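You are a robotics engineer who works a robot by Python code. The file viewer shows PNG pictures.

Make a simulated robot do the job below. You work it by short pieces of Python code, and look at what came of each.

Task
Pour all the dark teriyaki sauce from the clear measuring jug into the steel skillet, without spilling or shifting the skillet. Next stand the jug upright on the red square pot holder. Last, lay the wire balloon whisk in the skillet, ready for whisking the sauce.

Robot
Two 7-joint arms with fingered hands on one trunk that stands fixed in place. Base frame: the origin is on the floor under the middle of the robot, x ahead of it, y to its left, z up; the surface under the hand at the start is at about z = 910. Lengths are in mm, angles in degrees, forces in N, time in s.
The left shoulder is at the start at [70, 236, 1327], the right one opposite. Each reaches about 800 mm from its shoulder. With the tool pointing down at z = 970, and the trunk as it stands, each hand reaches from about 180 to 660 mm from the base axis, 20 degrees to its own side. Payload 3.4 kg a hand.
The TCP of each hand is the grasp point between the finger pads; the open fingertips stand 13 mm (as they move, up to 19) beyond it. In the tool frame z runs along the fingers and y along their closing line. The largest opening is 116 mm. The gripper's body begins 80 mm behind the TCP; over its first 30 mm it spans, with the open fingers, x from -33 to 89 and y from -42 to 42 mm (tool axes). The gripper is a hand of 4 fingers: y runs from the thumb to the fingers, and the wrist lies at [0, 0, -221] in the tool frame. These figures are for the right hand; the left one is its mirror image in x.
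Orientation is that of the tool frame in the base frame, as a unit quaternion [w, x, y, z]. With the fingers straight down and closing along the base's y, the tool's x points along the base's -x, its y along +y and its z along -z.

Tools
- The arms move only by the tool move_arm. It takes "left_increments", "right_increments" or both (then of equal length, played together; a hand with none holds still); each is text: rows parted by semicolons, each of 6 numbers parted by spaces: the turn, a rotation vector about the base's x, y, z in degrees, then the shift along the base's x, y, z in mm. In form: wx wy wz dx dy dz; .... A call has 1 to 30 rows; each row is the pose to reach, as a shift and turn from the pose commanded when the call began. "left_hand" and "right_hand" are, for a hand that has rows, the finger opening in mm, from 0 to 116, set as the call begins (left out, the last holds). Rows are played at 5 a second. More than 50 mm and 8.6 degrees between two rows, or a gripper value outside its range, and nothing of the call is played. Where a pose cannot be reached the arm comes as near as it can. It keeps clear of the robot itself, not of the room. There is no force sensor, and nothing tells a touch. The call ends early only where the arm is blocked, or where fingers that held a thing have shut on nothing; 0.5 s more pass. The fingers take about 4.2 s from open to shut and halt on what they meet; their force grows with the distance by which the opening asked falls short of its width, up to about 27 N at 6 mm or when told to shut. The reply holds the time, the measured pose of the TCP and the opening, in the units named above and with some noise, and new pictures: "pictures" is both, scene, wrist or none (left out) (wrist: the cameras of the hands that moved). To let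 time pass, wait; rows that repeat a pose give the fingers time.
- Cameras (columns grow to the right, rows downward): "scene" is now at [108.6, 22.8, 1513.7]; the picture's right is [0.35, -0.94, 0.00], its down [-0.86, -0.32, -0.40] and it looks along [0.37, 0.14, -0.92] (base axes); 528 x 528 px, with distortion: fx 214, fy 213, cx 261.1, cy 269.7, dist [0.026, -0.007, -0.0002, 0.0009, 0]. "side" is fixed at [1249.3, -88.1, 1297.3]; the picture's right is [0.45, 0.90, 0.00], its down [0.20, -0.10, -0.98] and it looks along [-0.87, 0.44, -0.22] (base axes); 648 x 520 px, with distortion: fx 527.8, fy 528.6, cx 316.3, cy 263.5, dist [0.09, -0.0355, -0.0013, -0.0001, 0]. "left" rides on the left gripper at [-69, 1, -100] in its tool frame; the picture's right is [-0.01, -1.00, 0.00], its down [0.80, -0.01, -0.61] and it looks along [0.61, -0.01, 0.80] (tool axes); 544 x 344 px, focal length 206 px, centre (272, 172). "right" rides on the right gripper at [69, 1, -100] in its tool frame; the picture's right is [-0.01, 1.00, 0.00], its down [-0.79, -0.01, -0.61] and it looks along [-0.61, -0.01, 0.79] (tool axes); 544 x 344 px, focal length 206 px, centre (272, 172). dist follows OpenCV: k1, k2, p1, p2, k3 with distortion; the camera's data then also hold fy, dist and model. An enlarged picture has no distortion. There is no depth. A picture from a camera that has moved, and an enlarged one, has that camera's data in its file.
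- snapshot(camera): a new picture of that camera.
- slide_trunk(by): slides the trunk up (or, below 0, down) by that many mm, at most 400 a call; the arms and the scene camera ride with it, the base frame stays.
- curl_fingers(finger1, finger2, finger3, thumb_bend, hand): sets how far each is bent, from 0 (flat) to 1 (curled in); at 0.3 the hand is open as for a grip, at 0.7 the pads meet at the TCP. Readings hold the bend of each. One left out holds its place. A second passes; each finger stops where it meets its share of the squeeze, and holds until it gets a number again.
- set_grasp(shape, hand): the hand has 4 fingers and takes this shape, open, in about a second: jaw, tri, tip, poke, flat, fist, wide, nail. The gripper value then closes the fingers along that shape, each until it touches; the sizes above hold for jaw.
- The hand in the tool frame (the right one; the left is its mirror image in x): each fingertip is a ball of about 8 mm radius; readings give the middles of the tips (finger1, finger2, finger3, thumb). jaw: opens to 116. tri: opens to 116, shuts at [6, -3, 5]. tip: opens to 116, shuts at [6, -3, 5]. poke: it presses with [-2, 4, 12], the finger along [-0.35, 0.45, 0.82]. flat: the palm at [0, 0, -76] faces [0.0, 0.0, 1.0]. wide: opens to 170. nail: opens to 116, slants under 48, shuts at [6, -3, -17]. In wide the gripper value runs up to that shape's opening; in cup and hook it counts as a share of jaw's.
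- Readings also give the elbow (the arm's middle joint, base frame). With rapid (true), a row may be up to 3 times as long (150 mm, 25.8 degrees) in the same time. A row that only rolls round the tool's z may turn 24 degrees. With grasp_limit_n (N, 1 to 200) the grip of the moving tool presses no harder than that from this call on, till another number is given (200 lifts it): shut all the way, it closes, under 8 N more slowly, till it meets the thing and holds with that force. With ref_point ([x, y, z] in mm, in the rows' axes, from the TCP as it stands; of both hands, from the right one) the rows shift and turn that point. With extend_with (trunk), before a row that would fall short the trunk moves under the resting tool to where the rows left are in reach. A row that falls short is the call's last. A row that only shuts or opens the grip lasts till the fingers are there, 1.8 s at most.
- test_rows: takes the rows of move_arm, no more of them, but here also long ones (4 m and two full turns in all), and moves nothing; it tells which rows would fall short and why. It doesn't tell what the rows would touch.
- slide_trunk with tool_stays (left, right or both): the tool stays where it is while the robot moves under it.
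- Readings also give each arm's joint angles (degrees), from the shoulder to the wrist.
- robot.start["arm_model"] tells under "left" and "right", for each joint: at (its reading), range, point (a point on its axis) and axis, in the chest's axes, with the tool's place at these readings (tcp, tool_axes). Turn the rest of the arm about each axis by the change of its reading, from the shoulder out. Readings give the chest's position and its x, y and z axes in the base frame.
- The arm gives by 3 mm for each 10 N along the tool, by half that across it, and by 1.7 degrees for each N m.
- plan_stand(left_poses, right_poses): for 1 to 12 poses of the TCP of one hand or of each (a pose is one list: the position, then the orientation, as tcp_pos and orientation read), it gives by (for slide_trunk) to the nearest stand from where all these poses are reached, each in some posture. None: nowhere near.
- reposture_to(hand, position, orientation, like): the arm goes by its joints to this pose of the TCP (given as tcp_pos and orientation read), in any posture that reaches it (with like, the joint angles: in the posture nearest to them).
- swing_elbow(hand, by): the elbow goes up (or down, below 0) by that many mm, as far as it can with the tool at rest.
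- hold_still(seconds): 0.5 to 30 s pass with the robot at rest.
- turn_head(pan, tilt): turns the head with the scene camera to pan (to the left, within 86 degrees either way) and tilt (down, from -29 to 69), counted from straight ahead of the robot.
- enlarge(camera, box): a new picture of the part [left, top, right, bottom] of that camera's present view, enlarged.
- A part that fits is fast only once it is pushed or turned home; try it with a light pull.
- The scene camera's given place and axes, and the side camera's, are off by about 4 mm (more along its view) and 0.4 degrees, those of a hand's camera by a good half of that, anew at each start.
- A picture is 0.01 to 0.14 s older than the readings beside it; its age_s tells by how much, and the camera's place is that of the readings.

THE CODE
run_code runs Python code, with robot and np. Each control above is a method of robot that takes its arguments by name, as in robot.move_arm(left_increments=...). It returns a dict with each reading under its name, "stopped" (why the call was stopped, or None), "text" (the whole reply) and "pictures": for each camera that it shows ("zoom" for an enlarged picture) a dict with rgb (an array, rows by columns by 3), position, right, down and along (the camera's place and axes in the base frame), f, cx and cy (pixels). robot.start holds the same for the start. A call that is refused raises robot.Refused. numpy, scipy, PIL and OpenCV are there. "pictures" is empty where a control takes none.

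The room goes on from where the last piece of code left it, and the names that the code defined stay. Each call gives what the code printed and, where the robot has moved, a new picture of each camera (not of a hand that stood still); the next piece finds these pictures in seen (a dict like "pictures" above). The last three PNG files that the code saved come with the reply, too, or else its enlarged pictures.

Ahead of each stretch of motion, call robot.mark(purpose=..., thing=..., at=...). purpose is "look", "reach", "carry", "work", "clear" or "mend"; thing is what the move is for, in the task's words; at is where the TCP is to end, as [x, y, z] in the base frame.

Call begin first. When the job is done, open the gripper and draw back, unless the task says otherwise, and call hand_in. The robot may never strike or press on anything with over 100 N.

Request:
begin()

```text
The code runs in /workdir/runs/start0.
t: 0.0
left_tcp_pos: [229.1, 263.9, 1312.0]
left_orientation: [-0.001, 0.001, 1.0, -0.001]
left_width: 116.0
left_shape: jaw
left_bend: [0.3, 0.3, 0.3, 0.3]
left_fingertips: [[-19.2, 65.2, 4.5], [19.3, 66.2, 4.6], [18.6, -66.2, 4.8], [-19.2, -65.9, 5.7]]
left_joint angles: [29.6, 114.8, 19.3, 138.1, -36.7, 102.3, -38.2]
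left_elbow: [30.5, 478.9, 1448.3]
right_tcp_pos: [447.2, 8.7, 1338.0]
right_orientation: [0.0, 0.0, 1.0, -0.002]
right_width: 115.9
right_shape: jaw
right_bend: [0.3, 0.3, 0.3, 0.3]
right_fingertips: [[18.9, 66.6, 4.7], [-19.4, 66.2, 4.8], [-18.5, -65.9, 4.5], [19.2, -66.2, 5.1]]
right_joint angles: [119.0, 8.5, -85.9, 71.0, 115.3, -106.3, -22.7]
right_elbow: [310.6, -246.9, 1461.9]
trunk travel left (down, up): [-834.0, 106.0]
chest position: [2.3, 1.7, 1327.6]
chest axes: [[1.0, 0.0, -0.0019], [0.0, 1.0, -0.0012], [0.0019, 0.0012, 1.0]]
head pan, tilt: [20.6, 66.3]
at 0 s; pictures: scene, right, left, side
```

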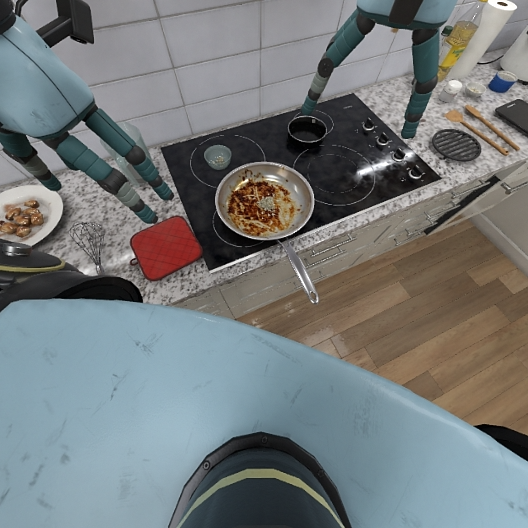

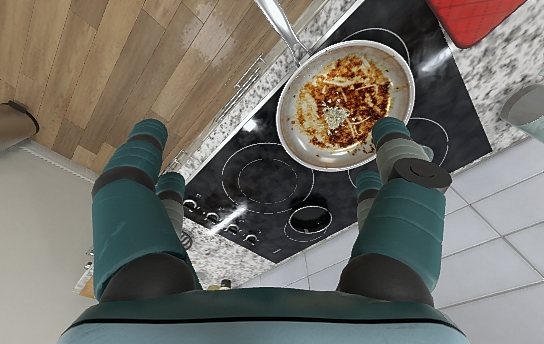

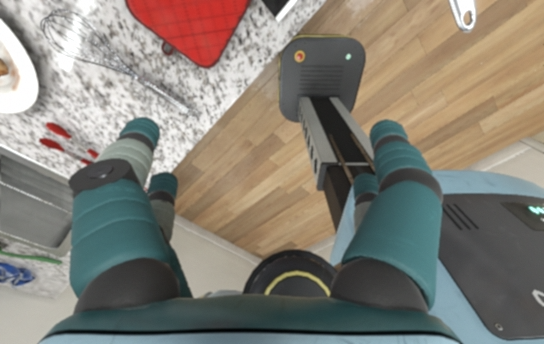

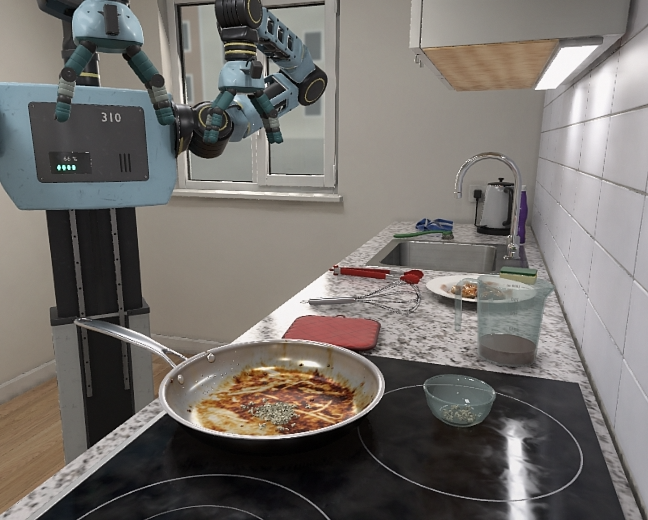

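```python
import numpy as np, cv2, json
from PIL import Image
st=robot.start
print(st.keys())
for k,v in st['pictures'].items():
    print(k,{a:(b if a!='rgb' else b.shape) for a,b in v.items()})
print(json.dumps(st['arm_model'],default=lambda o:np.array(o).tolist()))
z1=robot.enlarge(camera='side',box=[430,250,580,390])
z2=robot.enlarge(camera='side',box=[270,240,460,370])
z3=robot.enlarge(camera='scene',box=[40,100,240,300])
print(z1['text'])
print({a:(b if a!='rgb' else b.shape) for a,b in z1['pictures']['zoom'].items()})
```

```text
dict_keys(['stopped', 'text', 't', 'left_tcp_pos', 'left_orientation', 'left_width', 'left_shape', 'left_bend', 'left_fingertips', 'left_joint angles', 'left_elbow', 'right_tcp_pos', 'right_orientation', 'right_width', 'right_shape', 'right_bend', 'right_fingertips', 'right_joint angles', 'right_elbow', 'trunk travel left (down, up)', 'chest position', 'chest axes', 'head pan, tilt', 'pictures', 'arm_model'])
scene {'position': array([ 108.6,   22.8, 1513.7]), 'right': array([ 3.513e-01, -9.363e-01,  4.000e-04]), 'down': array([-0.8581, -0.3222, -0.3998]), 'along': array([ 0.3744,  0.1401, -0.9166]), 'f': 214.0, 'cx': 261.1, 'cy': 269.7, 'fy': 213.0, 'dist': array([ 0.026 , -0.007 , -0.0002,  0.0009,  0.    ]), 'model': 'radial', 'age_s': 0.083, 'rgb': (528, 528, 3)}
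right {'position': array([ 379.2,   10.4, 1437.3]), 'right': array([ 0.0101,  1.    , -0.001 ]), 'down': array([ 0.7953, -0.0074,  0.6061]), 'along': array([ 0.6061, -0.007 , -0.7954]), 'f': 205.6, 'cx': 272.0, 'cy': 172.0, 'age_s': 0.082, 'rgb': (344, 544, 3)}
left {'position': array([ 297.6,  262.4, 1413.1]), 'right': array([ 0.0098, -1.    ,  0.0022]), 'down': array([-0.7931, -0.0064,  0.6091]), 'along': array([-0.609 , -0.0077, -0.7931]), 'f': 205.6, 'cx': 272.0, 'cy': 172.0, 'age_s': 0.083, 'rgb': (344, 544, 3)}
side {'position': array([1249.3,  -88.1, 1297.3]), 'right': array([0.4459, 0.8951, 0.    ]), 'down': array([ 0.1957, -0.0975, -0.9758]), 'along': array([-0.8734,  0.4352, -0.2187]), 'f': 527.8, 'cx': 316.3, 'cy': 263.5, 'fy': 528.6, 'dist': array([ 0.09  , -0.0355, -0.0013, -0.0001,  0.    ]), 'model': 'radial', 'age_s': 0.085, 'rgb': (520, 648, 3)}
{"left": {"at": [29.55, 114.78, 19.27, 138.09, -36.66, 102.32, -38.17], "range": [[-66.0, 170.0], [-23.0, 147.0], [-147.0, 147.0], [2.0, 144.0], [-164.0, 164.0], [-115.0, 115.0], [-172.0, 172.0]], "point": [[67.5, 167.6, 0.4], [67.5, 234.5, 0.5], [50.5, 309.0, 30.5], [30.1, 478.7, 121.3], [99.0, 418.5, 164.5], [223.5, 259.9, 208.7], [223.6, 260.0, 153.7]], "axis": [[0.0, -1.0, -0.0012], [0.869, -0.0006, 0.4948], [0.2074, -0.9075, -0.3653], [0.7109, 0.3963, -0.581], [-0.6032, 0.7683, -0.2139], [0.7862, 0.618, 0.0028], [-0.0026, -0.0013, 1.0]], "slides": [false, false, false, false, false, false, false], "tcp": [224.1, 260.2, -12.7], "tool_axes": [[-1.0, 0.0, -0.0026], [0.0, 1.0, 0.0013], [0.0026, 0.0013, -1.0]]}, "right": {"at": [118.99, 8.5, -85.95, 71.02, 115.26, -106.34, -22.73], "range": [[-66.0, 170.0], [-23.0, 147.0], [-147.0, 147.0], [2.0, 144.0], [-164.0, 164.0], [-115.0, 115.0], [-172.0, 172.0]], "point":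 [[67.5, -170.8, 0.0], [67.5, -237.7, -0.1], [138.4, -249.8, 39.4], [306.6, -249.9, 135.3], [365.1, -177.2, 174.6], [441.5, 5.3, 233.2], [441.7, 5.4, 178.2]], "axis": [[0.0, -1.0, -0.0012], [0.4863, 0.001, -0.8738], [0.8642, -0.1483, 0.4808], [-0.4942, -0.0709, 0.8664], [0.3703, 0.8846, 0.2836], [0.9222, -0.3867, 0.002], [0.0028, 0.0014, -1.0]], "slides": [false, false, false, false, false, false, false], "tcp": [442.1, 5.6, 11.7], "tool_axes": [[-1.0, 0.0004, -0.0028], [0.0004, 1.0, 0.0014], [0.0028, 0.0014, -1.0]]}}
3.74 times; it has an f, cx and cy of its own
{'position': array([1249.3,  -88.1, 1297.3]), 'right': array([0.4459, 0.8951, 0.    ]), 'down': array([ 0.1957, -0.0975, -0.9758]), 'along': array([-0.8734,  0.4352, -0.2187]), 'f': 1976.1, 'cx': -371.4, 'cy': 50.1, 'age_s': 0.085, 'rgb': (520, 648, 3)}
at 0 s; pictures: 002_zoom.png, 003_zoom.png, 004_zoom.png
```

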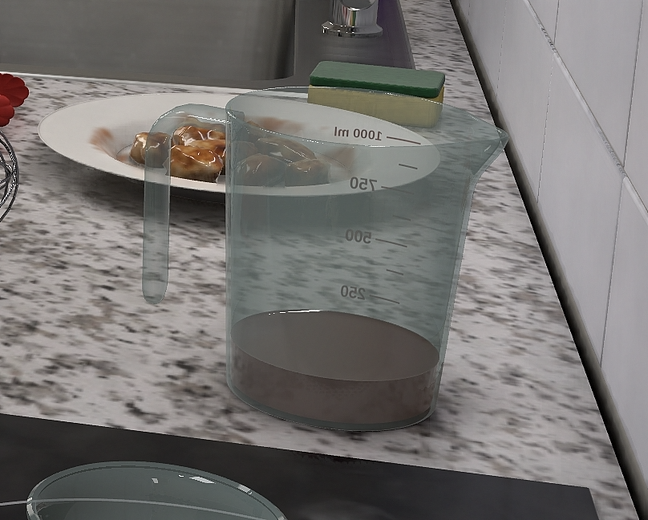

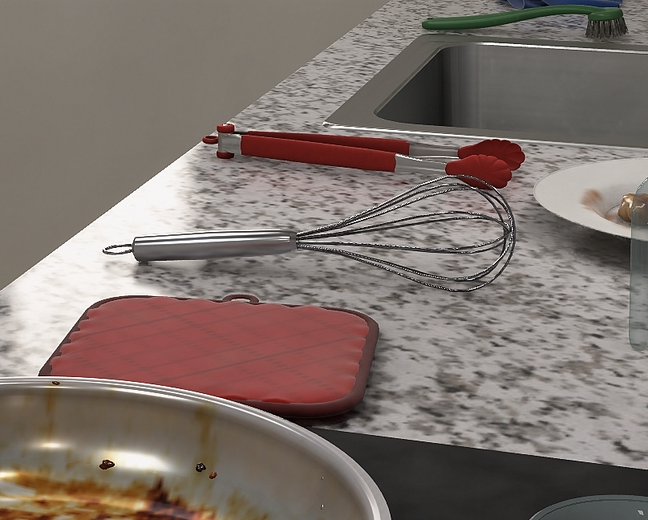

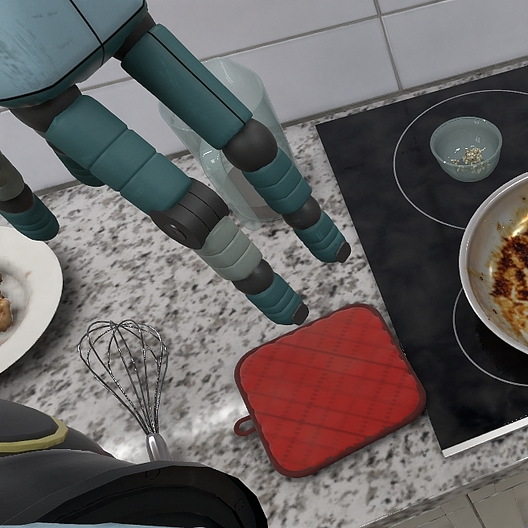

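```python
from scipy.spatial.transform import Rotation as Rot
from scipy.optimize import least_squares
np.set_printoptions(precision=1,suppress=True,linewidth=160)
def camR(c):
    M=np.array([c['right'],c['down'],c['along']],float).T
    u,s,vt=np.linalg.svd(M); return u@vt
def camK(c): return np.array([[c['f'],0,c['cx']],[0,c.get('fy',c['f']),c['cy']],[0,0,1.]])
def ray(c,p):
    d=c.get('dist'); 
    q=cv2.undistortPoints(np.array([[p]],float),camK(c),None if d is None else np.array(d,float))[0,0]
    v=camR(c)@np.array([q[0],q[1],1]); return np.array(c['position'],float),v/np.linalg.norm(v)
def onz(c,p,z):
    o,v=ray(c,p); return o+v*(z-o[2])/v[2]
def proj(c,P):
    P=np.atleast_2d(np.array(P,float)); Q=(P-np.array(c['position']))@camR(c)
    d=c.get('dist')
    r,_=cv2.projectPoints(Q,np.zeros(3),np.zeros(3),camK(c),None if d is None else np.array(d,float))
    return r[:,0]
def tri(*cp):
    A=np.zeros((3,3));b=np.zeros(3);rs=[]
    for c,p in cp:
        o,v=ray(c,p);M=np.eye(3)-np.outer(v,v);A+=M;b+=M@o;rs.append((o,M))
    X=np.linalg.solve(A,b); return X,[round(float(np.linalg.norm(M@(X-o))),1) for o,M in rs]
def Z(cam,box): return robot.enlarge(camera=cam,box=box)['pictures']['zoom']
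def save(c,name,sc=1,pts=None,lines=None):
    im=(c['rgb'] if isinstance(c,dict) else c).copy()
    if sc!=1: im=cv2.resize(im,None,fx=sc,fy=sc,interpolation=cv2.INTER_CUBIC)
    if lines is not None:
        for L in lines:
            q=(proj(c,L)+.5)*sc-.5
            cv2.polylines(im,[np.round(q*16).astype(np.int32)],False,(0,255,0),1,cv2.LINE_AA,4)
    if pts is not None:
        for q in (proj(c,pts)+.5)*sc-.5: cv2.circle(im,(int(round(q[0])),int(round(q[1]))),2,(255,0,255),-1)
    Image.fromarray(im).save(name)
P0=st['pictures']
zj=z1['pictures']['zoom'];zw=z2['pictures']['zoom'];zs=z3['pictures']['zoom']
zp_side=Z('side',[140,310,400,470]); zp_sc=Z('scene',[190,140,350,310]); zp_r=Z('right',[250,10,450,190])
for p in [(210,272),(441,178),(355,93),(161,147)]: print(onz(P0['scene'],p,912))
print(tri((zs,(316,125)),(zj,(591,487))))
print(tri((zs,(238,428)),(zw,(240,295)),(P0['left'],(165,52))))
```

```text
[292.4 258.  912. ]
[ 935.  -376.2  912. ]
[1355.9   22.6  912. ]
[720.2 683.8 912. ]
(array([705.5, 670.5, 915.9]), [6.0, 6.0])
(array([232.6, 485.1, 918.5]), [6.9, 6.4, 0.5])
at 0 s; pictures: 005_zoom.png, 006_zoom.png, 007_zoom.png
```

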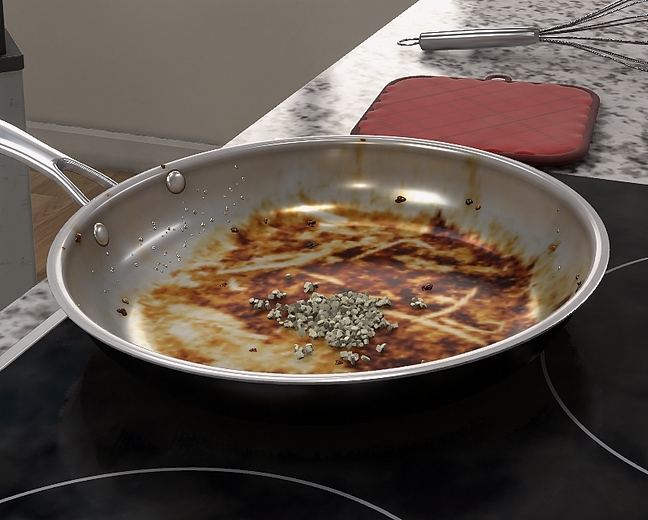

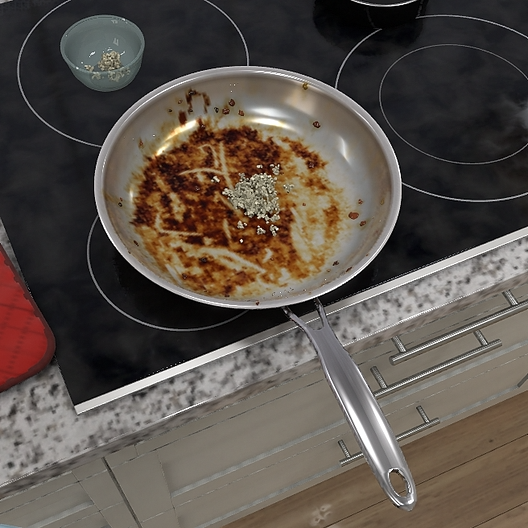

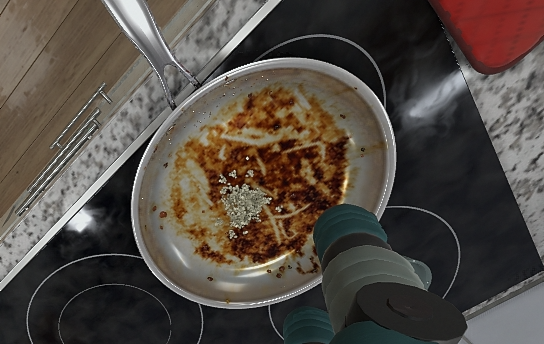

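```python
def circ(c,r,n=120):
    a=np.linspace(0,2*np.pi,n);return np.c_[c[0]+r*np.cos(a),c[1]+r*np.sin(a),np.full(n,c[2])]
obs=[(zp_side,[(47,268),(609,250),(330,136),(330,384),(100,196),(200,152),(500,157),(580,196),(120,350),(500,351),(200,375)]),
(zp_sc,[(94,190),(401,180),(248,66),(260,309),(140,266),(360,269),(137,102),(355,103)]),
(zp_r,[(131,210),(396,152),(290,58),(235,308),(180,108),(160,278),(365,85)])]
def res(x,obs=obs):
    r=[]
    for c,ps in obs:
        for p in ps:
            r.append(np.linalg.norm(onz(c,p,x[2])[:2]-x[:2])-x[3])
    return r
s=least_squares(res,[550,190,960,150],loss='soft_l1');print(s.x,np.array(res(s.x)))
s2=least_squares(lambda x:res(x,obs[1:]),[550,190,960,150],loss='soft_l1');print(s2.x)
s3=least_squares(lambda x:res(x,obs[::2]),[550,190,960,150],loss='soft_l1');print(s3.x)
print('garlic',tri((zp_side,(338,320)),(zp_sc,(256,196)),(zp_r,(244,205))))
print('handle end',tri((zp_sc,(408,508)),(P0['side'],(76,322))))
# pot holder
for p in [(236,365),(372,302),(428,408),(285,480)]: print('ph',onz(zs,p,918))
# whisk
print('whisk handle end',tri((zw,(135,248)),(P0['left'],(186,109))), 'neck',tri((zw,(297,240)),(P0['left'],(135,75)),(zs,(153,436))),'tip',tri((zw,(515,232)),(P0['left'],(47,23)),(zs,(114,325))))
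# jug base
for p in [(227,385),(438,405),(335,430)]: print('jug',onz(zj,p,910))
zl=Z('left',[20,0,220,130]); zr2=Z('right',[444,50,544,170]); zs2=Z('scene',[90,110,170,200])
```

```text
[579.6 178.7 963.9 160. ] [ 2.1 -1.7  0.5  2.1  1.2  4.8 -2.7 -1.7  2.1 -0.2  2.6  9.1 -6.3  7.  -1.2 -1.3 -7.6 11.3 -3.   0.6  0.8 -0.  -1.1 -2.5 -1.9  0. ]
[581.9 185.8 962.2 161.7]
[578.8 177.4 963.5 160.2]
garlic (array([594.5, 176.8, 918.5]), [3.6, 5.5, 1.9])
handle end (array([281.3, -61.6, 997.4]), [4.5, 4.5])
ph [306.3 545.5 918. ]
ph [447.9 436.4 918. ]
ph [335.6 299.9 918. ]
ph [198.6 408.2 918. ]
whisk handle end (array([109.4, 465.9, 917.7]), [4.8, 4.8]) neck (array([189.2, 554.9, 935.7]), [5.8, 1.9, 6.2]) tip (array([284.6, 670.3, 953.2]), [6.0, 4.1, 8.6])
jug [538.1 607.4 910. ]
jug [604.7 683.  910. ]
jug [604.5 613.9 910. ]
at 0 s; pictures: 008_zoom.png, 009_zoom.png, 010_zoom.png
```

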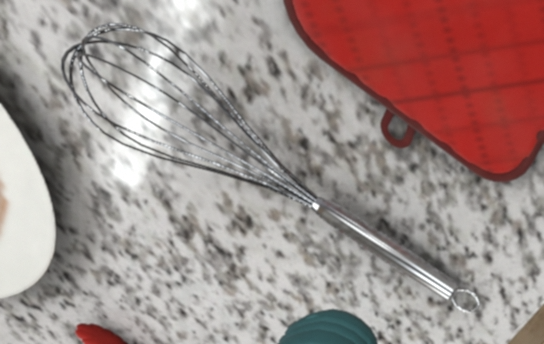

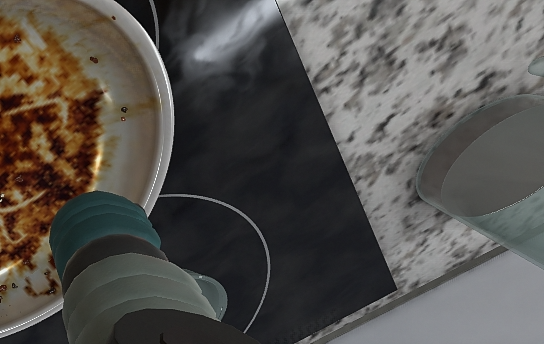

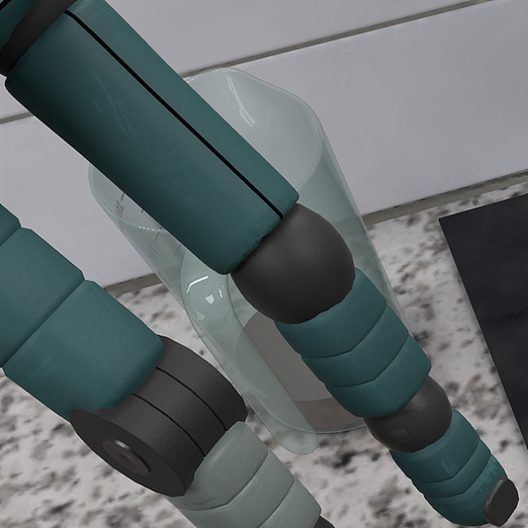

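```python
print('spout',tri((zj,(508,135)),(zs2,(226,68))))
print('handle tip',tri((zj,(153,302)),(zs2,(302,450)),(zr2,(530,68))))
print('handle knee',tri((zj,(160,118)),(zs2,(205,298))))
print('hob corner',tri((zj,(591,487)),(zs2,(437,217)),(zr2,(398,290))), onz(zj,(591,487),914),onz(zs2,(437,217),914),onz(zr2,(398,290),914))
def jugl(c,r0,r1,h,z0=910): return [circ([c[0],c[1],z0],r0),circ([c[0],c[1],z0+h],r1),circ([c[0],c[1],z0+27],r0+(r1-r0)*27/h-2)]
L=jugl((564,647),51,60,143)
save(zj,'a.png',2,lines=L);save(zs2,'b.png',1,lines=L);save(zr2,'c.png',2,lines=L)
```

```text
spout (array([ 626.3,  690.5, 1057.9]), [5.2, 5.2])
handle tip (array([484.1, 610.4, 940.1]), [6.1, 10.6, 6.9])
handle knee (array([ 481.2,  609.1, 1043.9]), [7.8, 7.8])
hob corner (array([706.4, 669.2, 915. ]), [4.7, 9.5, 5.2]) [708.5 661.5 914. ] [714.3 684.4 914. ] [706.4 662.5 914. ]
at 0 s; pictures: a.png, b.png, c.png
```

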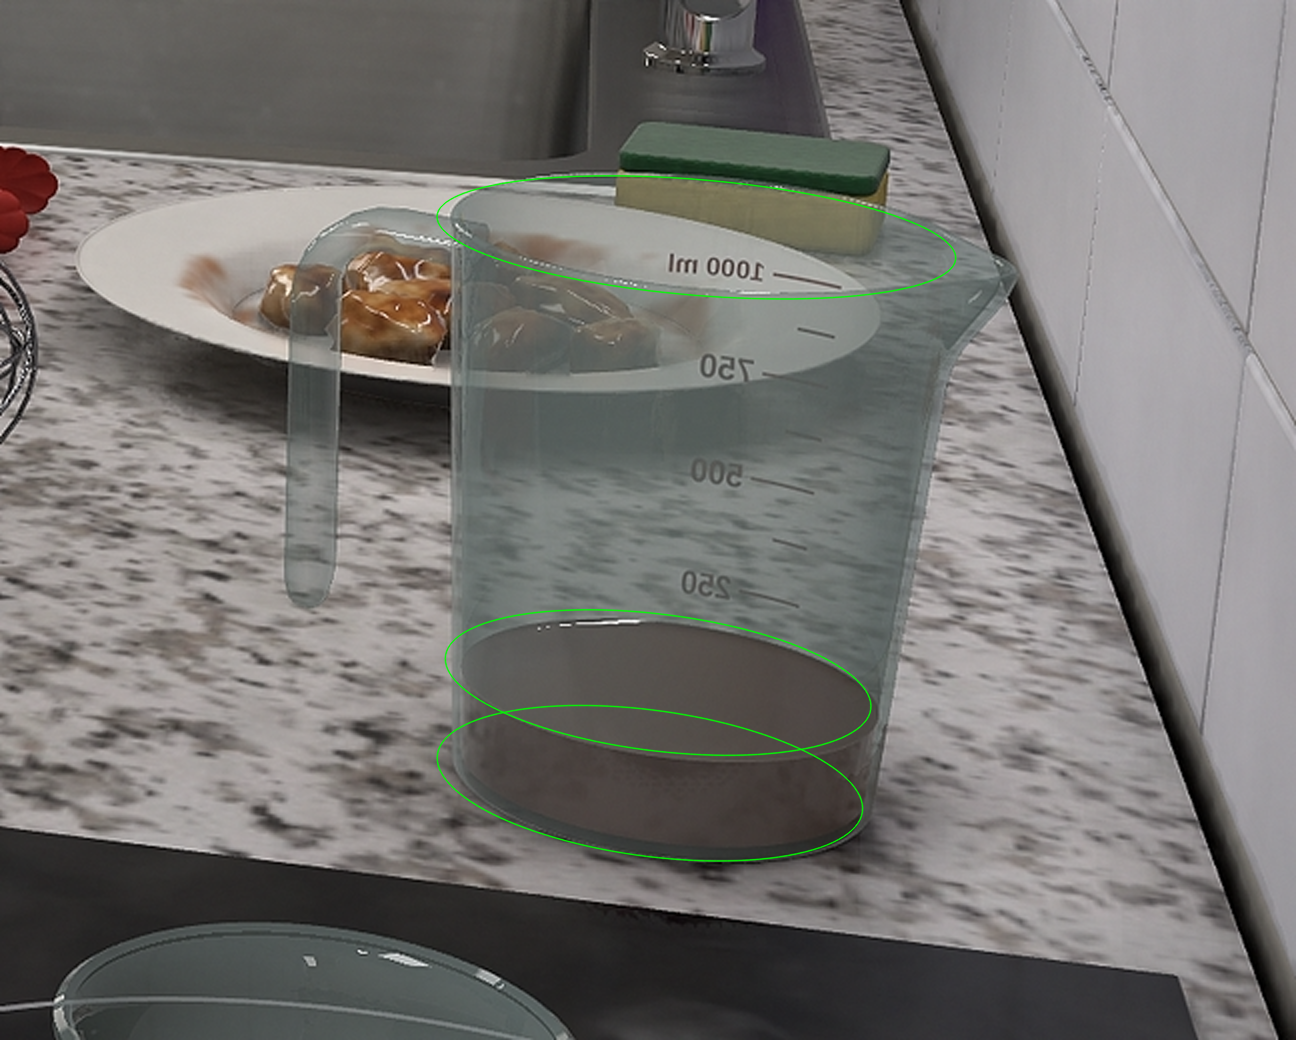

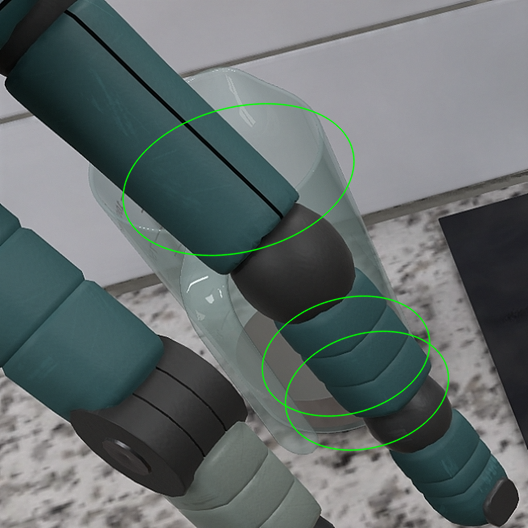

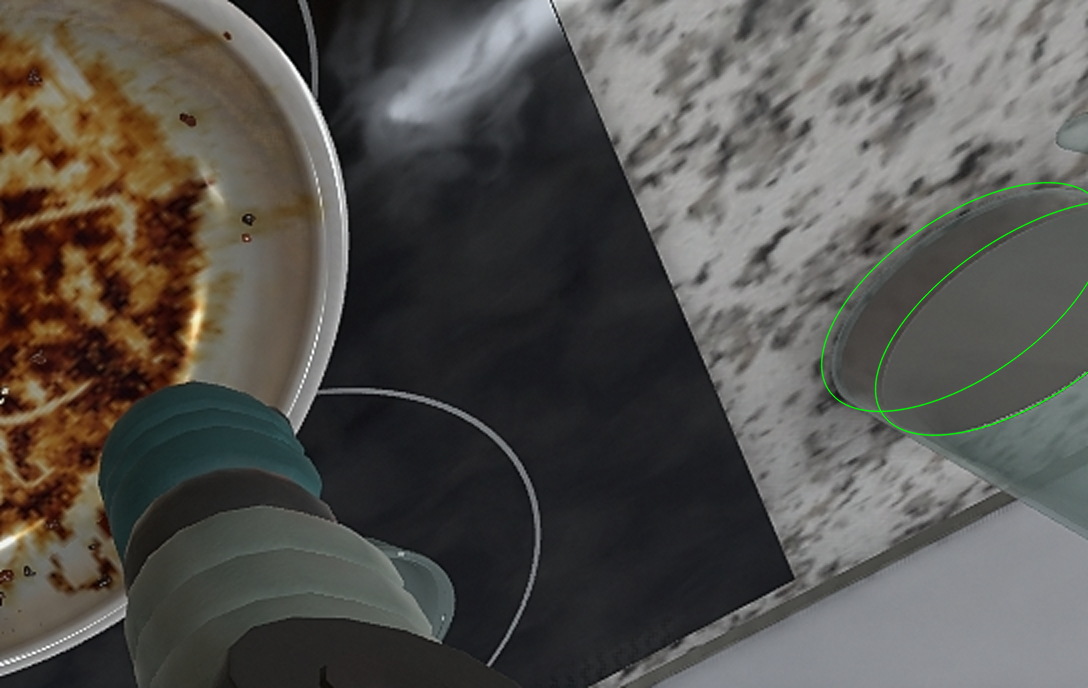

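```python
zh=Z('side',[35,0,195,135]); zh2=Z('side',[185,20,335,160]); zj2=Z('side',[440,265,510,345])
```

```text
at 0 s; pictures: 011_zoom.png, 012_zoom.png, 013_zoom.png
```

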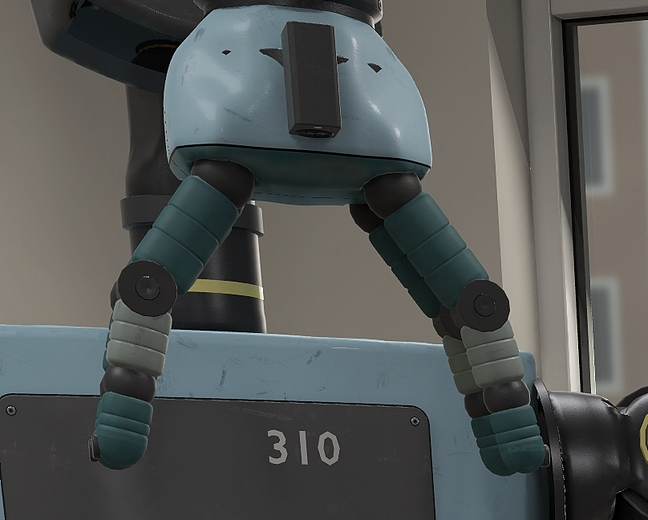

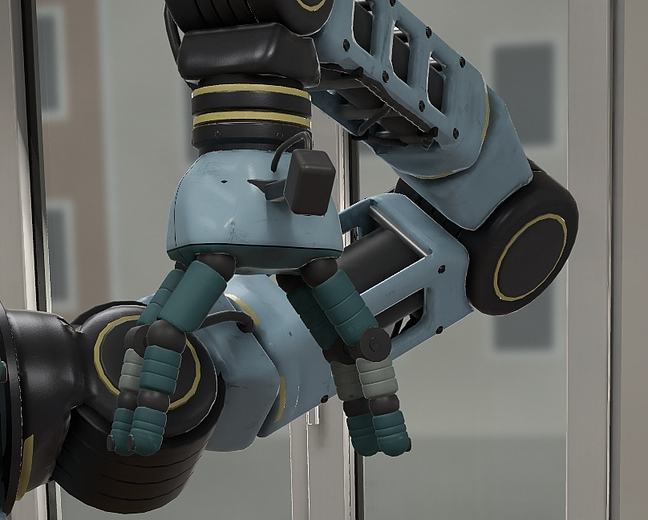

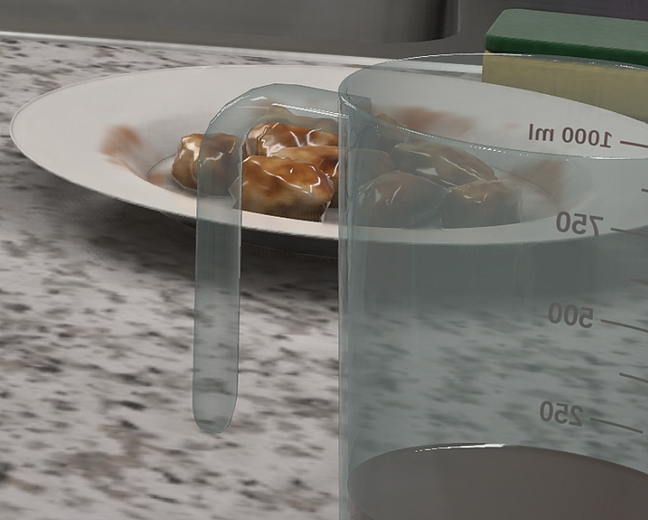

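```python
def onplane(c,p,P,n):
    o,v=ray(c,p);n=np.array(n,float);return o+v*((np.array(P)-o)@n)/(v@n)
for p in [(222,182),(147,288),(130,383),(122,445),(393,197),(484,305),(505,395),(522,450),(300,168)]:
    q=onplane(zh,p,[466.2,0,0],[1,0,0]);print(p,q[1]-8.7,1338-q[2])
J=np.array([566,651,910.]);az=np.radians(29.5);sv=np.array([np.cos(az),np.sin(az),0]);nv=np.array([-sv[1],sv[0],0])
for p in [(215,433),(193,400),(237,400),(197,165),(242,165),(210,122),(240,96),(277,84),(340,92),(277,115),(340,122)]:
    q=onplane(zj2,p,J,nv)-J;print(p,round(q@sv,1),round(q[2],1))
for p in [(508,135),(472,180)]:
    q=onplane(zj,p,J,nv)-J;print(p,round(q@sv,1),round(q[2],1))
print('bowl',tri((P0['side'],(459,388)),(zp_sc,(102,46))),'pot',onz(P0['scene'],(307,128),980),tri((P0['scene'],(307,128)),(P0['right'],(310,221))))
AM=st['arm_model']['left']
def fk(q,chest=None,full=False):
    chest=np.array(st['chest position'] if chest is None else chest)
    R=np.eye(3);t=np.zeros(3);pts=[]
    for i in range(7):
        a=np.array(AM['axis'][i]);a/=np.linalg.norm(a);p=np.array(AM['point'][i])
        pts.append(R@p+t)
        Ri=Rot.from_rotvec(a*np.radians(q[i]-AM['at'][i])).as_matrix()
        t=t+R@(p-Ri@p);R=R@Ri
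    C=np.array(st['chest axes']).T
    P=C@(R@np.array(AM['tcp'])+t)+chest;M=C@R@np.array(AM['tool_axes']).T
    if full: return P,M,[C@p+chest for p in pts]
    return P,M
print(fk(st['left_joint angles'],full=True))
```

```text
(222, 182) -29.848040831917654 -76.51485783024941
(147, 288) -55.6766796495354 -41.87910464210586
(130, 383) -63.57212338924465 -11.639876553696695
(122, 445) -67.82988329552543 8.228209824149644
(393, 197) 24.313730732392646 -75.56319367329593
(484, 305) 52.59591311363896 -41.74261516550473
(505, 395) 57.99247748799762 -11.507002844215322
(522, 450) 62.8286872012536 7.3095682843295435
(300, 168) -5.076972889765852 -82.70023577436928
(215, 433) -93.5 26.9
(193, 400) -101.0 36.0
(237, 400) -87.4 38.7
(197, 165) -104.0 109.6
(242, 165) -90.4 111.7
(210, 122) -100.8 123.4
(240, 96) -92.3 132.6
(277, 84) -81.4 137.8
(340, 92) -62.8 138.0
(277, 115) -80.9 128.4
(340, 122) -62.2 129.1
(508, 135) 70.5 144.1
(472, 180) 56.6 119.8
bowl (array([706.9, 414.6, 957.8]), [4.0, 4.0]) pot [935.8 148.4 980. ] (array([985.9, 150.2, 944.9]), [6.4, 6.4])
(array([ 226.5,  261.9, 1314.3]), array([[-1.,  0.,  0.],
       [ 0.,  1.,  0.],
       [-0.,  0., -1.]]), [array([  69.8,  169.3, 1327.7]), array([  69.8,  236.2, 1327.7]), array([  52.8,  310.7, 1357.6]), array([  32.5,  480.5, 1448.3]), array([ 101.4,  420.3, 1491.5]), array([ 225.9,  261.7, 1535.7]), array([ 226. ,  261.8, 1480.7])])
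at 0 s; pictures: none, as the robot has not moved
```

```python
from scipy.spatial.transform import Slerp
K=np.array([0,0,1.])
def S(az): a=np.radians(az);return np.array([np.cos(a),np.sin(a),0])
def TR(az,p):
    s=S(az);p=np.radians(p);z=s*np.cos(p)-K*np.sin(p);y=S(az+90);return np.c_[np.cross(y,z),y,z]
def q2R(q): return Rot.from_quat([q[1],q[2],q[3],q[0]]).as_matrix()
def R2q(R): q=Rot.from_matrix(R).as_quat();return [q[3],q[0],q[1],q[2]]
cmd=[np.array(st['left_tcp_pos'],float),TR(0,90)]
def rows(poses):
    return '; '.join(' '.join('%.2f'%v for v in np.r_[Rot.from_matrix(R@cmd[1].T).as_rotvec(degrees=True),np.array(P)-cmd[0]]) for P,R in poses)
P_G=6.;G=np.array([-103.,88.])  # TCP in jug (s,k)
LIP=np.array([70.5,144.])
def jugpose(ref,P,az,tilt):
    t=np.radians(tilt);s=S(az);d=s*np.cos(t)-K*np.sin(t);u=s*np.sin(t)+K*np.cos(t)
    return np.array(P,float)+d*(G[0]-ref[0])+u*(G[1]-ref[1]),TR(az,tilt+P_G)
B=(0,0)
seq=[jugpose(B,J-70*S(29.5)+7*K,29.5,0),jugpose(B,J,29.5,0),jugpose(B,J+85*K,29.5,0),jugpose(B,[480,260,995],-30,0),
jugpose(LIP,[540,210,1072],-30,45),jugpose(LIP,[540,210,1005],-30,70),jugpose(LIP,[535,213,985],-30,90),jugpose(LIP,[520,220,985],-30,115),
jugpose(LIP,[540,210,1005],-30,70),jugpose(B,[430,320,995],-15,0),jugpose(B,[322,422,960],0,0),jugpose(B,[322,422,920],0,0),jugpose(B,[280,422,925],0,0),(np.array([150,512,1080.]),TR(49,80)),(np.array([160,520,925.]),TR(49,90))]
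r=robot.test_rows(left_increments=rows(seq));print(r['text'])
```

```text
left hand would fall short: row 1, 2, 3, 4, 5, 6, 10, 11, 12, 13, 14, 15 (row 1: joint 4 at its end (1 is at the shoulder); short by 425.0 mm and 80.0 degrees; another posture of the arm reaches the last pose; with extend_with the robot looks for a place from which the rows are in reach)
left fingertips at the last pose, as now bent (base frame): [[121.0, 576.0, 921.0], [96.0, 547.0, 921.0], [196.0, 461.0, 921.0], [221.0, 489.0, 921.0]]
at 0 s; pictures: scene, side
```

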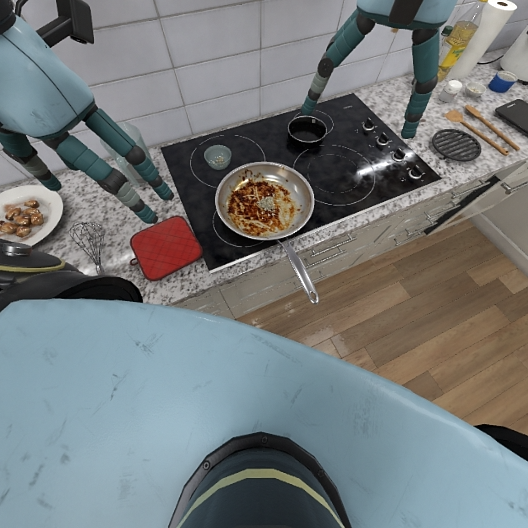

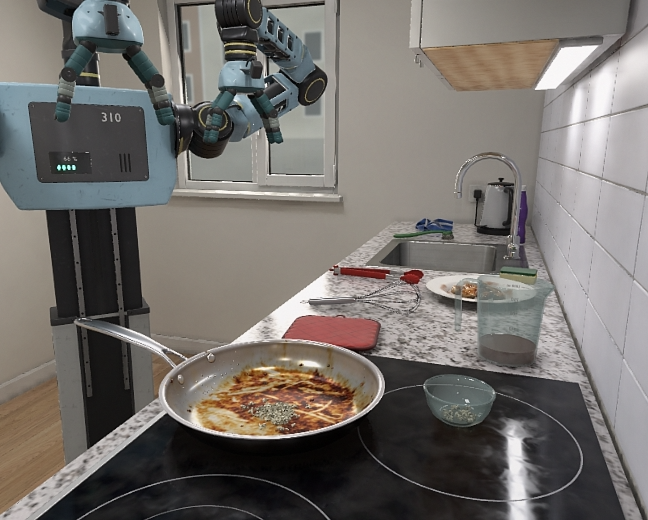

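```python
from scipy.interpolate import PchipInterpolator, CubicSpline
way=[(np.array([300,335,1262.]),TR(5,78)),(np.array([357,403,1195.]),TR(11,62)),(np.array([400,506,1080.]),TR(22,33))]
r=robot.test_rows(left_increments=rows(way+seq));print(r['text'])
print(r.keys())
```

```text
left hand would fall short: row 7, 8, 9, 10, 11, 12, 13, 14, 15, 16, 17, 18 (row 7: joint 1, 5 at its end (1 is at the shoulder); short by 66.0 mm and 14.0 degrees; another posture of the arm reaches the last pose; with extend_with the robot looks for a place from which the rows are in reach)
left fingertips at the last pose, as now bent (base frame): [[121.0, 576.0, 921.0], [96.0, 547.0, 921.0], [196.0, 461.0, 921.0], [221.0, 489.0, 921.0]]
dict_keys(['stopped', 'text', 'left hand would fall short', 'left fingertips at the last pose, as now bent (base frame)', 'pictures'])
at 0 s; pictures: scene, side
```

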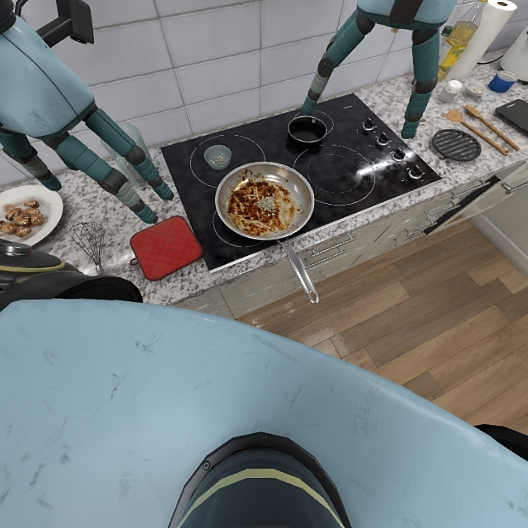

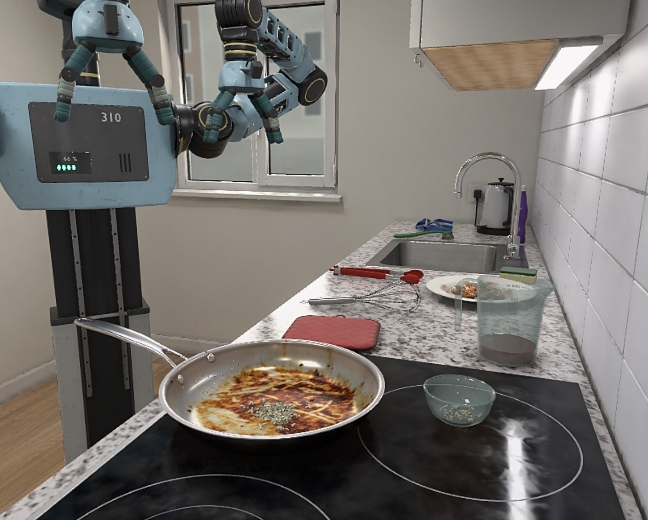

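```python
AX=[np.array(a)/np.linalg.norm(a) for a in AM['axis']];PT=[np.array(p) for p in AM['point']];Q0=np.array(AM['at']);RG=np.array(AM['range']);CH=np.array(st['chest position']);CA=np.array(st['chest axes']).T
TA=np.array(AM['tool_axes']).T
def rod(a,th):
    Kx=np.array([[0,-a[2],a[1]],[a[2],0,-a[0]],[-a[1],a[0],0]]);return np.eye(3)+np.sin(th)*Kx+(1-np.cos(th))*Kx@Kx
def fkj(q,dz=0):
    R=CA.copy();t=CH+K*dz;pts=[];axs=[]
    for i in range(7):
        pts.append(R@PT[i]+t);axs.append(R@AX[i])
        Ri=rod(AX[i],np.radians(q[i]-Q0[i]));t=t+R@(PT[i]-Ri@PT[i]);R=R@Ri
    return R@np.array(AM['tcp'])+t,R@TA,np.array(pts),np.array(axs)
def ik(P,R,q,dz=0,fix=None,it=60):
    q=np.array(q,float)
    for _ in range(it):
        p,M,pts,axs=fkj(q,dz)
        e=np.r_[P-p,200*Rot.from_matrix(R@M.T).as_rotvec()]
        if np.linalg.norm(e)<.05:break
        Jm=np.r_[np.cross(axs,p-pts).T,200*axs.T]
        if fix is not None: Jm[:,fix]=0
        dq=Jm.T@np.linalg.solve(Jm@Jm.T+25*np.eye(6),e)
        dq*=min(1,.4/np.abs(dq).max());q+=np.degrees(dq)
    return (q+180)%360-180,np.linalg.norm(e)
def fam(P,R,dz=0,j2s=(0,20,40,60,80,100)):
    out=[]
    for j2 in j2s:
        for q0 in ([-20,j2,0,90,0,-50,0],[20,j2,-30,80,0,50,0],[60,j2,60,80,0,50,0]):
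            q,e=ik(np.array(P,float),R,q0,dz,fix=1)
            if e<1 and q[3]>0 and np.all(q[:4]>RG[:4,0]) and np.all(q[:4]<RG[:4,1]):
                if q[5]<0: q[4:]=(np.array([q[4]+180,-q[5],q[6]+180])+180)%360-180
                if not any(np.abs(q-o).max()<2 for o in out): out.append(q)
    return out
for i,(P,R) in enumerate(way+seq):
    print(i+1,P,'wrist',P-221*R[:,2])
    for q in fam(P,R): print('    ',q.round(),'elbow',fkj(q)[2][3].round())
```

```text
1 [ 300.  335. 1262.] wrist [ 254.2  331.  1478.2]
     [ 54.   0.  22. 139.  93. 164. 171.] elbow [ 308.  247. 1190.]
     [  47.   20.   18.  139. -114.  176.  -46.] elbow [ 274.  338. 1174.]
     [ 40.  40.  17. 139. -89. 157. -30.] elbow [ 222.  418. 1188.]
     [ 30.  60.  19. 139. -81. 137. -33.] elbow [ 157.  478. 1230.]
     [ -9.  80.  51. 139. -74. 117. -38.] elbow [  84.  509. 1299.]
     [ 88. 100. -50. 139. -69. 105. -43.] elbow [  45.  509. 1347.]
2 [ 357.  403. 1195.] wrist [ 255.2  383.2 1390.1]
     [  34.    0.   38.  142.  166.  143. -130.] elbow [ 243.  254. 1115.]
     [  19.   20.   35.  142. -153.  140.  -92.] elbow [ 176.  345. 1099.]
     [   2.   40.   38.  142. -126.  125.  -69.] elbow [ 101.  426. 1131.]
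     [ -31.   60.   58.  142. -107.  101.  -56.] elbow [  23.  485. 1221.]
3 [ 400.  506. 1080.] wrist [ 228.2  436.6 1200.4]
     [ -13.    0.   48.  133. -152.   69. -107.] elbow [  27.  257. 1057.]
     [ -33.   20.   42.  133. -149.   56.  -81.] elbow [ -48.  348. 1106.]
     [ -54.   40.   44.  133. -154.   44.  -53.] elbow [ -77.  427. 1195.]
4 [ 415.4  565.8 1005. ] wrist [ 224.1  457.6 1028.1]
     [ -20.    0.   42.  103. -100.   12. -158.] elbow [  -2.  255. 1063.]
     [-34.  20.  27. 103. 100.  10.  22.] elbow [ -48.  342. 1103.]
     [-43.  40.  17. 103. 106.  29.  35.] elbow [ -49.  418. 1159.]
     [-49.  60.   8. 103. 114.  47.  45.] elbow [ -13.  475. 1219.]
     [-50.  80.  -6. 103. 124.  63.  56.] elbow [  49.  505. 1274.]
5 [476.4 600.3 998. ] wrist [ 285.1  492.1 1021.1]
     [   1.    0.   50.   89. -105.   22. -167.] elbow [  92.  258. 1054.]
     [-16.  20.  29.  89. 117.   2.  -2.] elbow [  25.  343. 1078.]
     [-25.  40.  13.  89. 104.  21.  33.] elbow [  10.  417. 1129.]
     [-27.  60.  -4.  89. 114.  38.  45.] elbow [  32.  472. 1191.]
     [  63.   80. -122.   89.  134.   62.   66.] elbow [ 126.  501. 1281.]
     [  7.  80. -58.  89. 128.  56.  60.] elbow [  94.  501. 1259.]
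6 [ 476.4  600.3 1083. ] wrist [ 285.1  492.1 1106.1]
     [   2.    0.   51.  104. -134.   30. -135.] elbow [  95.  258. 1055.]
     [ -17.   20.   35.  104. -165.   16.  -79.] elbow [  19.  345. 1080.]
     [-30.  40.  26. 104. 146.  20.  -8.] elbow [ -10.  422. 1141.]
     [-44.  60.  21. 104. 133.  33.  25.] elbow [   1.  478. 1217.]
     [-19. 100. -34. 104. 140.  59.  61.] elbow [ 103.  508. 1350.]
     [ 107.  100. -147.  104.  135.   48.   46.] elbow [  46.  508. 1295.]
7 [ 390.8  311.5 1083. ] wrist [ 200.5  421.4 1106.1]
     [ -31.    0.   39.  125.  -82.   63. -166.] elbow [ -54.  254. 1083.]
     [ -46.   20.   32.  125.  -63.   42. -175.] elbow [ -93.  344. 1134.]
     [-59.  40.  29. 125. -27.  27. 159.] elbow [ -89.  423. 1203.]
8 [ 399.5  291.1 1155.1] wrist [ 279.   360.7 1326.8]
     [  14.    0.   32.  142. -145.  129. -124.] elbow [ 160.  251. 1068.]
     [   2.   20.   29.  142. -126.  114. -106.] elbow [ 106.  343. 1077.]
     [ -10.   40.   30.  142. -113.   95.  -96.] elbow [  58.  423. 1126.]
     [ -33.   60.   42.  142. -102.   74.  -89.] elbow [  23.  483. 1215.]
9 [ 443.   266.  1148.9] wrist [ 396.7  292.7 1363.3]
     [  31.    0.   11.  121. -175.  141. -125.] elbow [ 237.  242. 1109.]
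     [  29.   20.    2.  121. -143.  135. -100.] elbow [ 220.  331. 1118.]
     [  31.   40.   -8.  121. -121.  121.  -84.] elbow [ 202.  409. 1159.]
     [  40.   60.  -25.  121. -105.  103.  -76.] elbow [ 184.  467. 1231.]
10 [ 486.5  241.  1158.5] wrist [ 506.5  229.4 1378.3]
     [  47.    0.   -1.   93.  176.  145. -122.] elbow [ 291.  236. 1164.]
     [  51.   20.  -20.   93. -141.  140.  -93.] elbow [ 289.  321. 1185.]
     [  66.   40.  -48.   93. -107.  121.  -77.] elbow [ 282.  396. 1256.]
11 [ 539.5  208.7 1165.9] wrist [ 638.1  151.8 1355.3]
     [  82.    0.  -39.   26. -150.  132. -108.] elbow [ 344.  218. 1313.]
     [ 103.    0. -141.   25.  -46.  113. -105.] elbow [ 341.  218. 1369.]
12 [ 443.   266.  1148.9] wrist [ 396.7  292.7 1363.3]
     [  31.    0.   11.  121. -175.  141. -125.] elbow [ 237.  242. 1109.]
     [  29.   20.    2.  121. -143.  135. -100.] elbow [ 220.  331. 1118.]
     [  31.   40.   -8.  121. -121.  121.  -84.] elbow [ 202.  409. 1159.]
     [  40.   60.  -25.  121. -105.  103.  -76.] elbow [ 184.  467. 1231.]
13 [ 330.5  346.7 1083. ] wrist [ 118.2  403.5 1106.1]
     [-56.   0.  39. 133. -63.  42. 180.] elbow [-143.  254. 1155.]
14 [ 219.  422. 1048.] wrist [  -0.8  422.  1071.1]
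15 [ 219.  422. 1008.] wrist [  -0.8  422.  1031.1]
16 [ 177.  422. 1013.] wrist [ -42.8  422.  1036.1]
17 [ 150.  512. 1080.] wrist [ 124.8  483.  1297.6]
     [  48.    0.   87.  140.  129.  120. -165.] elbow [ 275.  265. 1147.]
     [ -52.   20.   77.  140. -118.  108.  -65.] elbow [-121.  356. 1170.]
18 [160. 520. 925.] wrist [ 160.  520. 1146.]
     [ -12.    0.   66.  118. -168.  112. -102.] elbow [  23.  262. 1058.]
     [ -45.   20.   52.  118. -135.   95.  -71.] elbow [ -94.  351. 1139.]
at 0 s; pictures: none, as the robot has not moved
```

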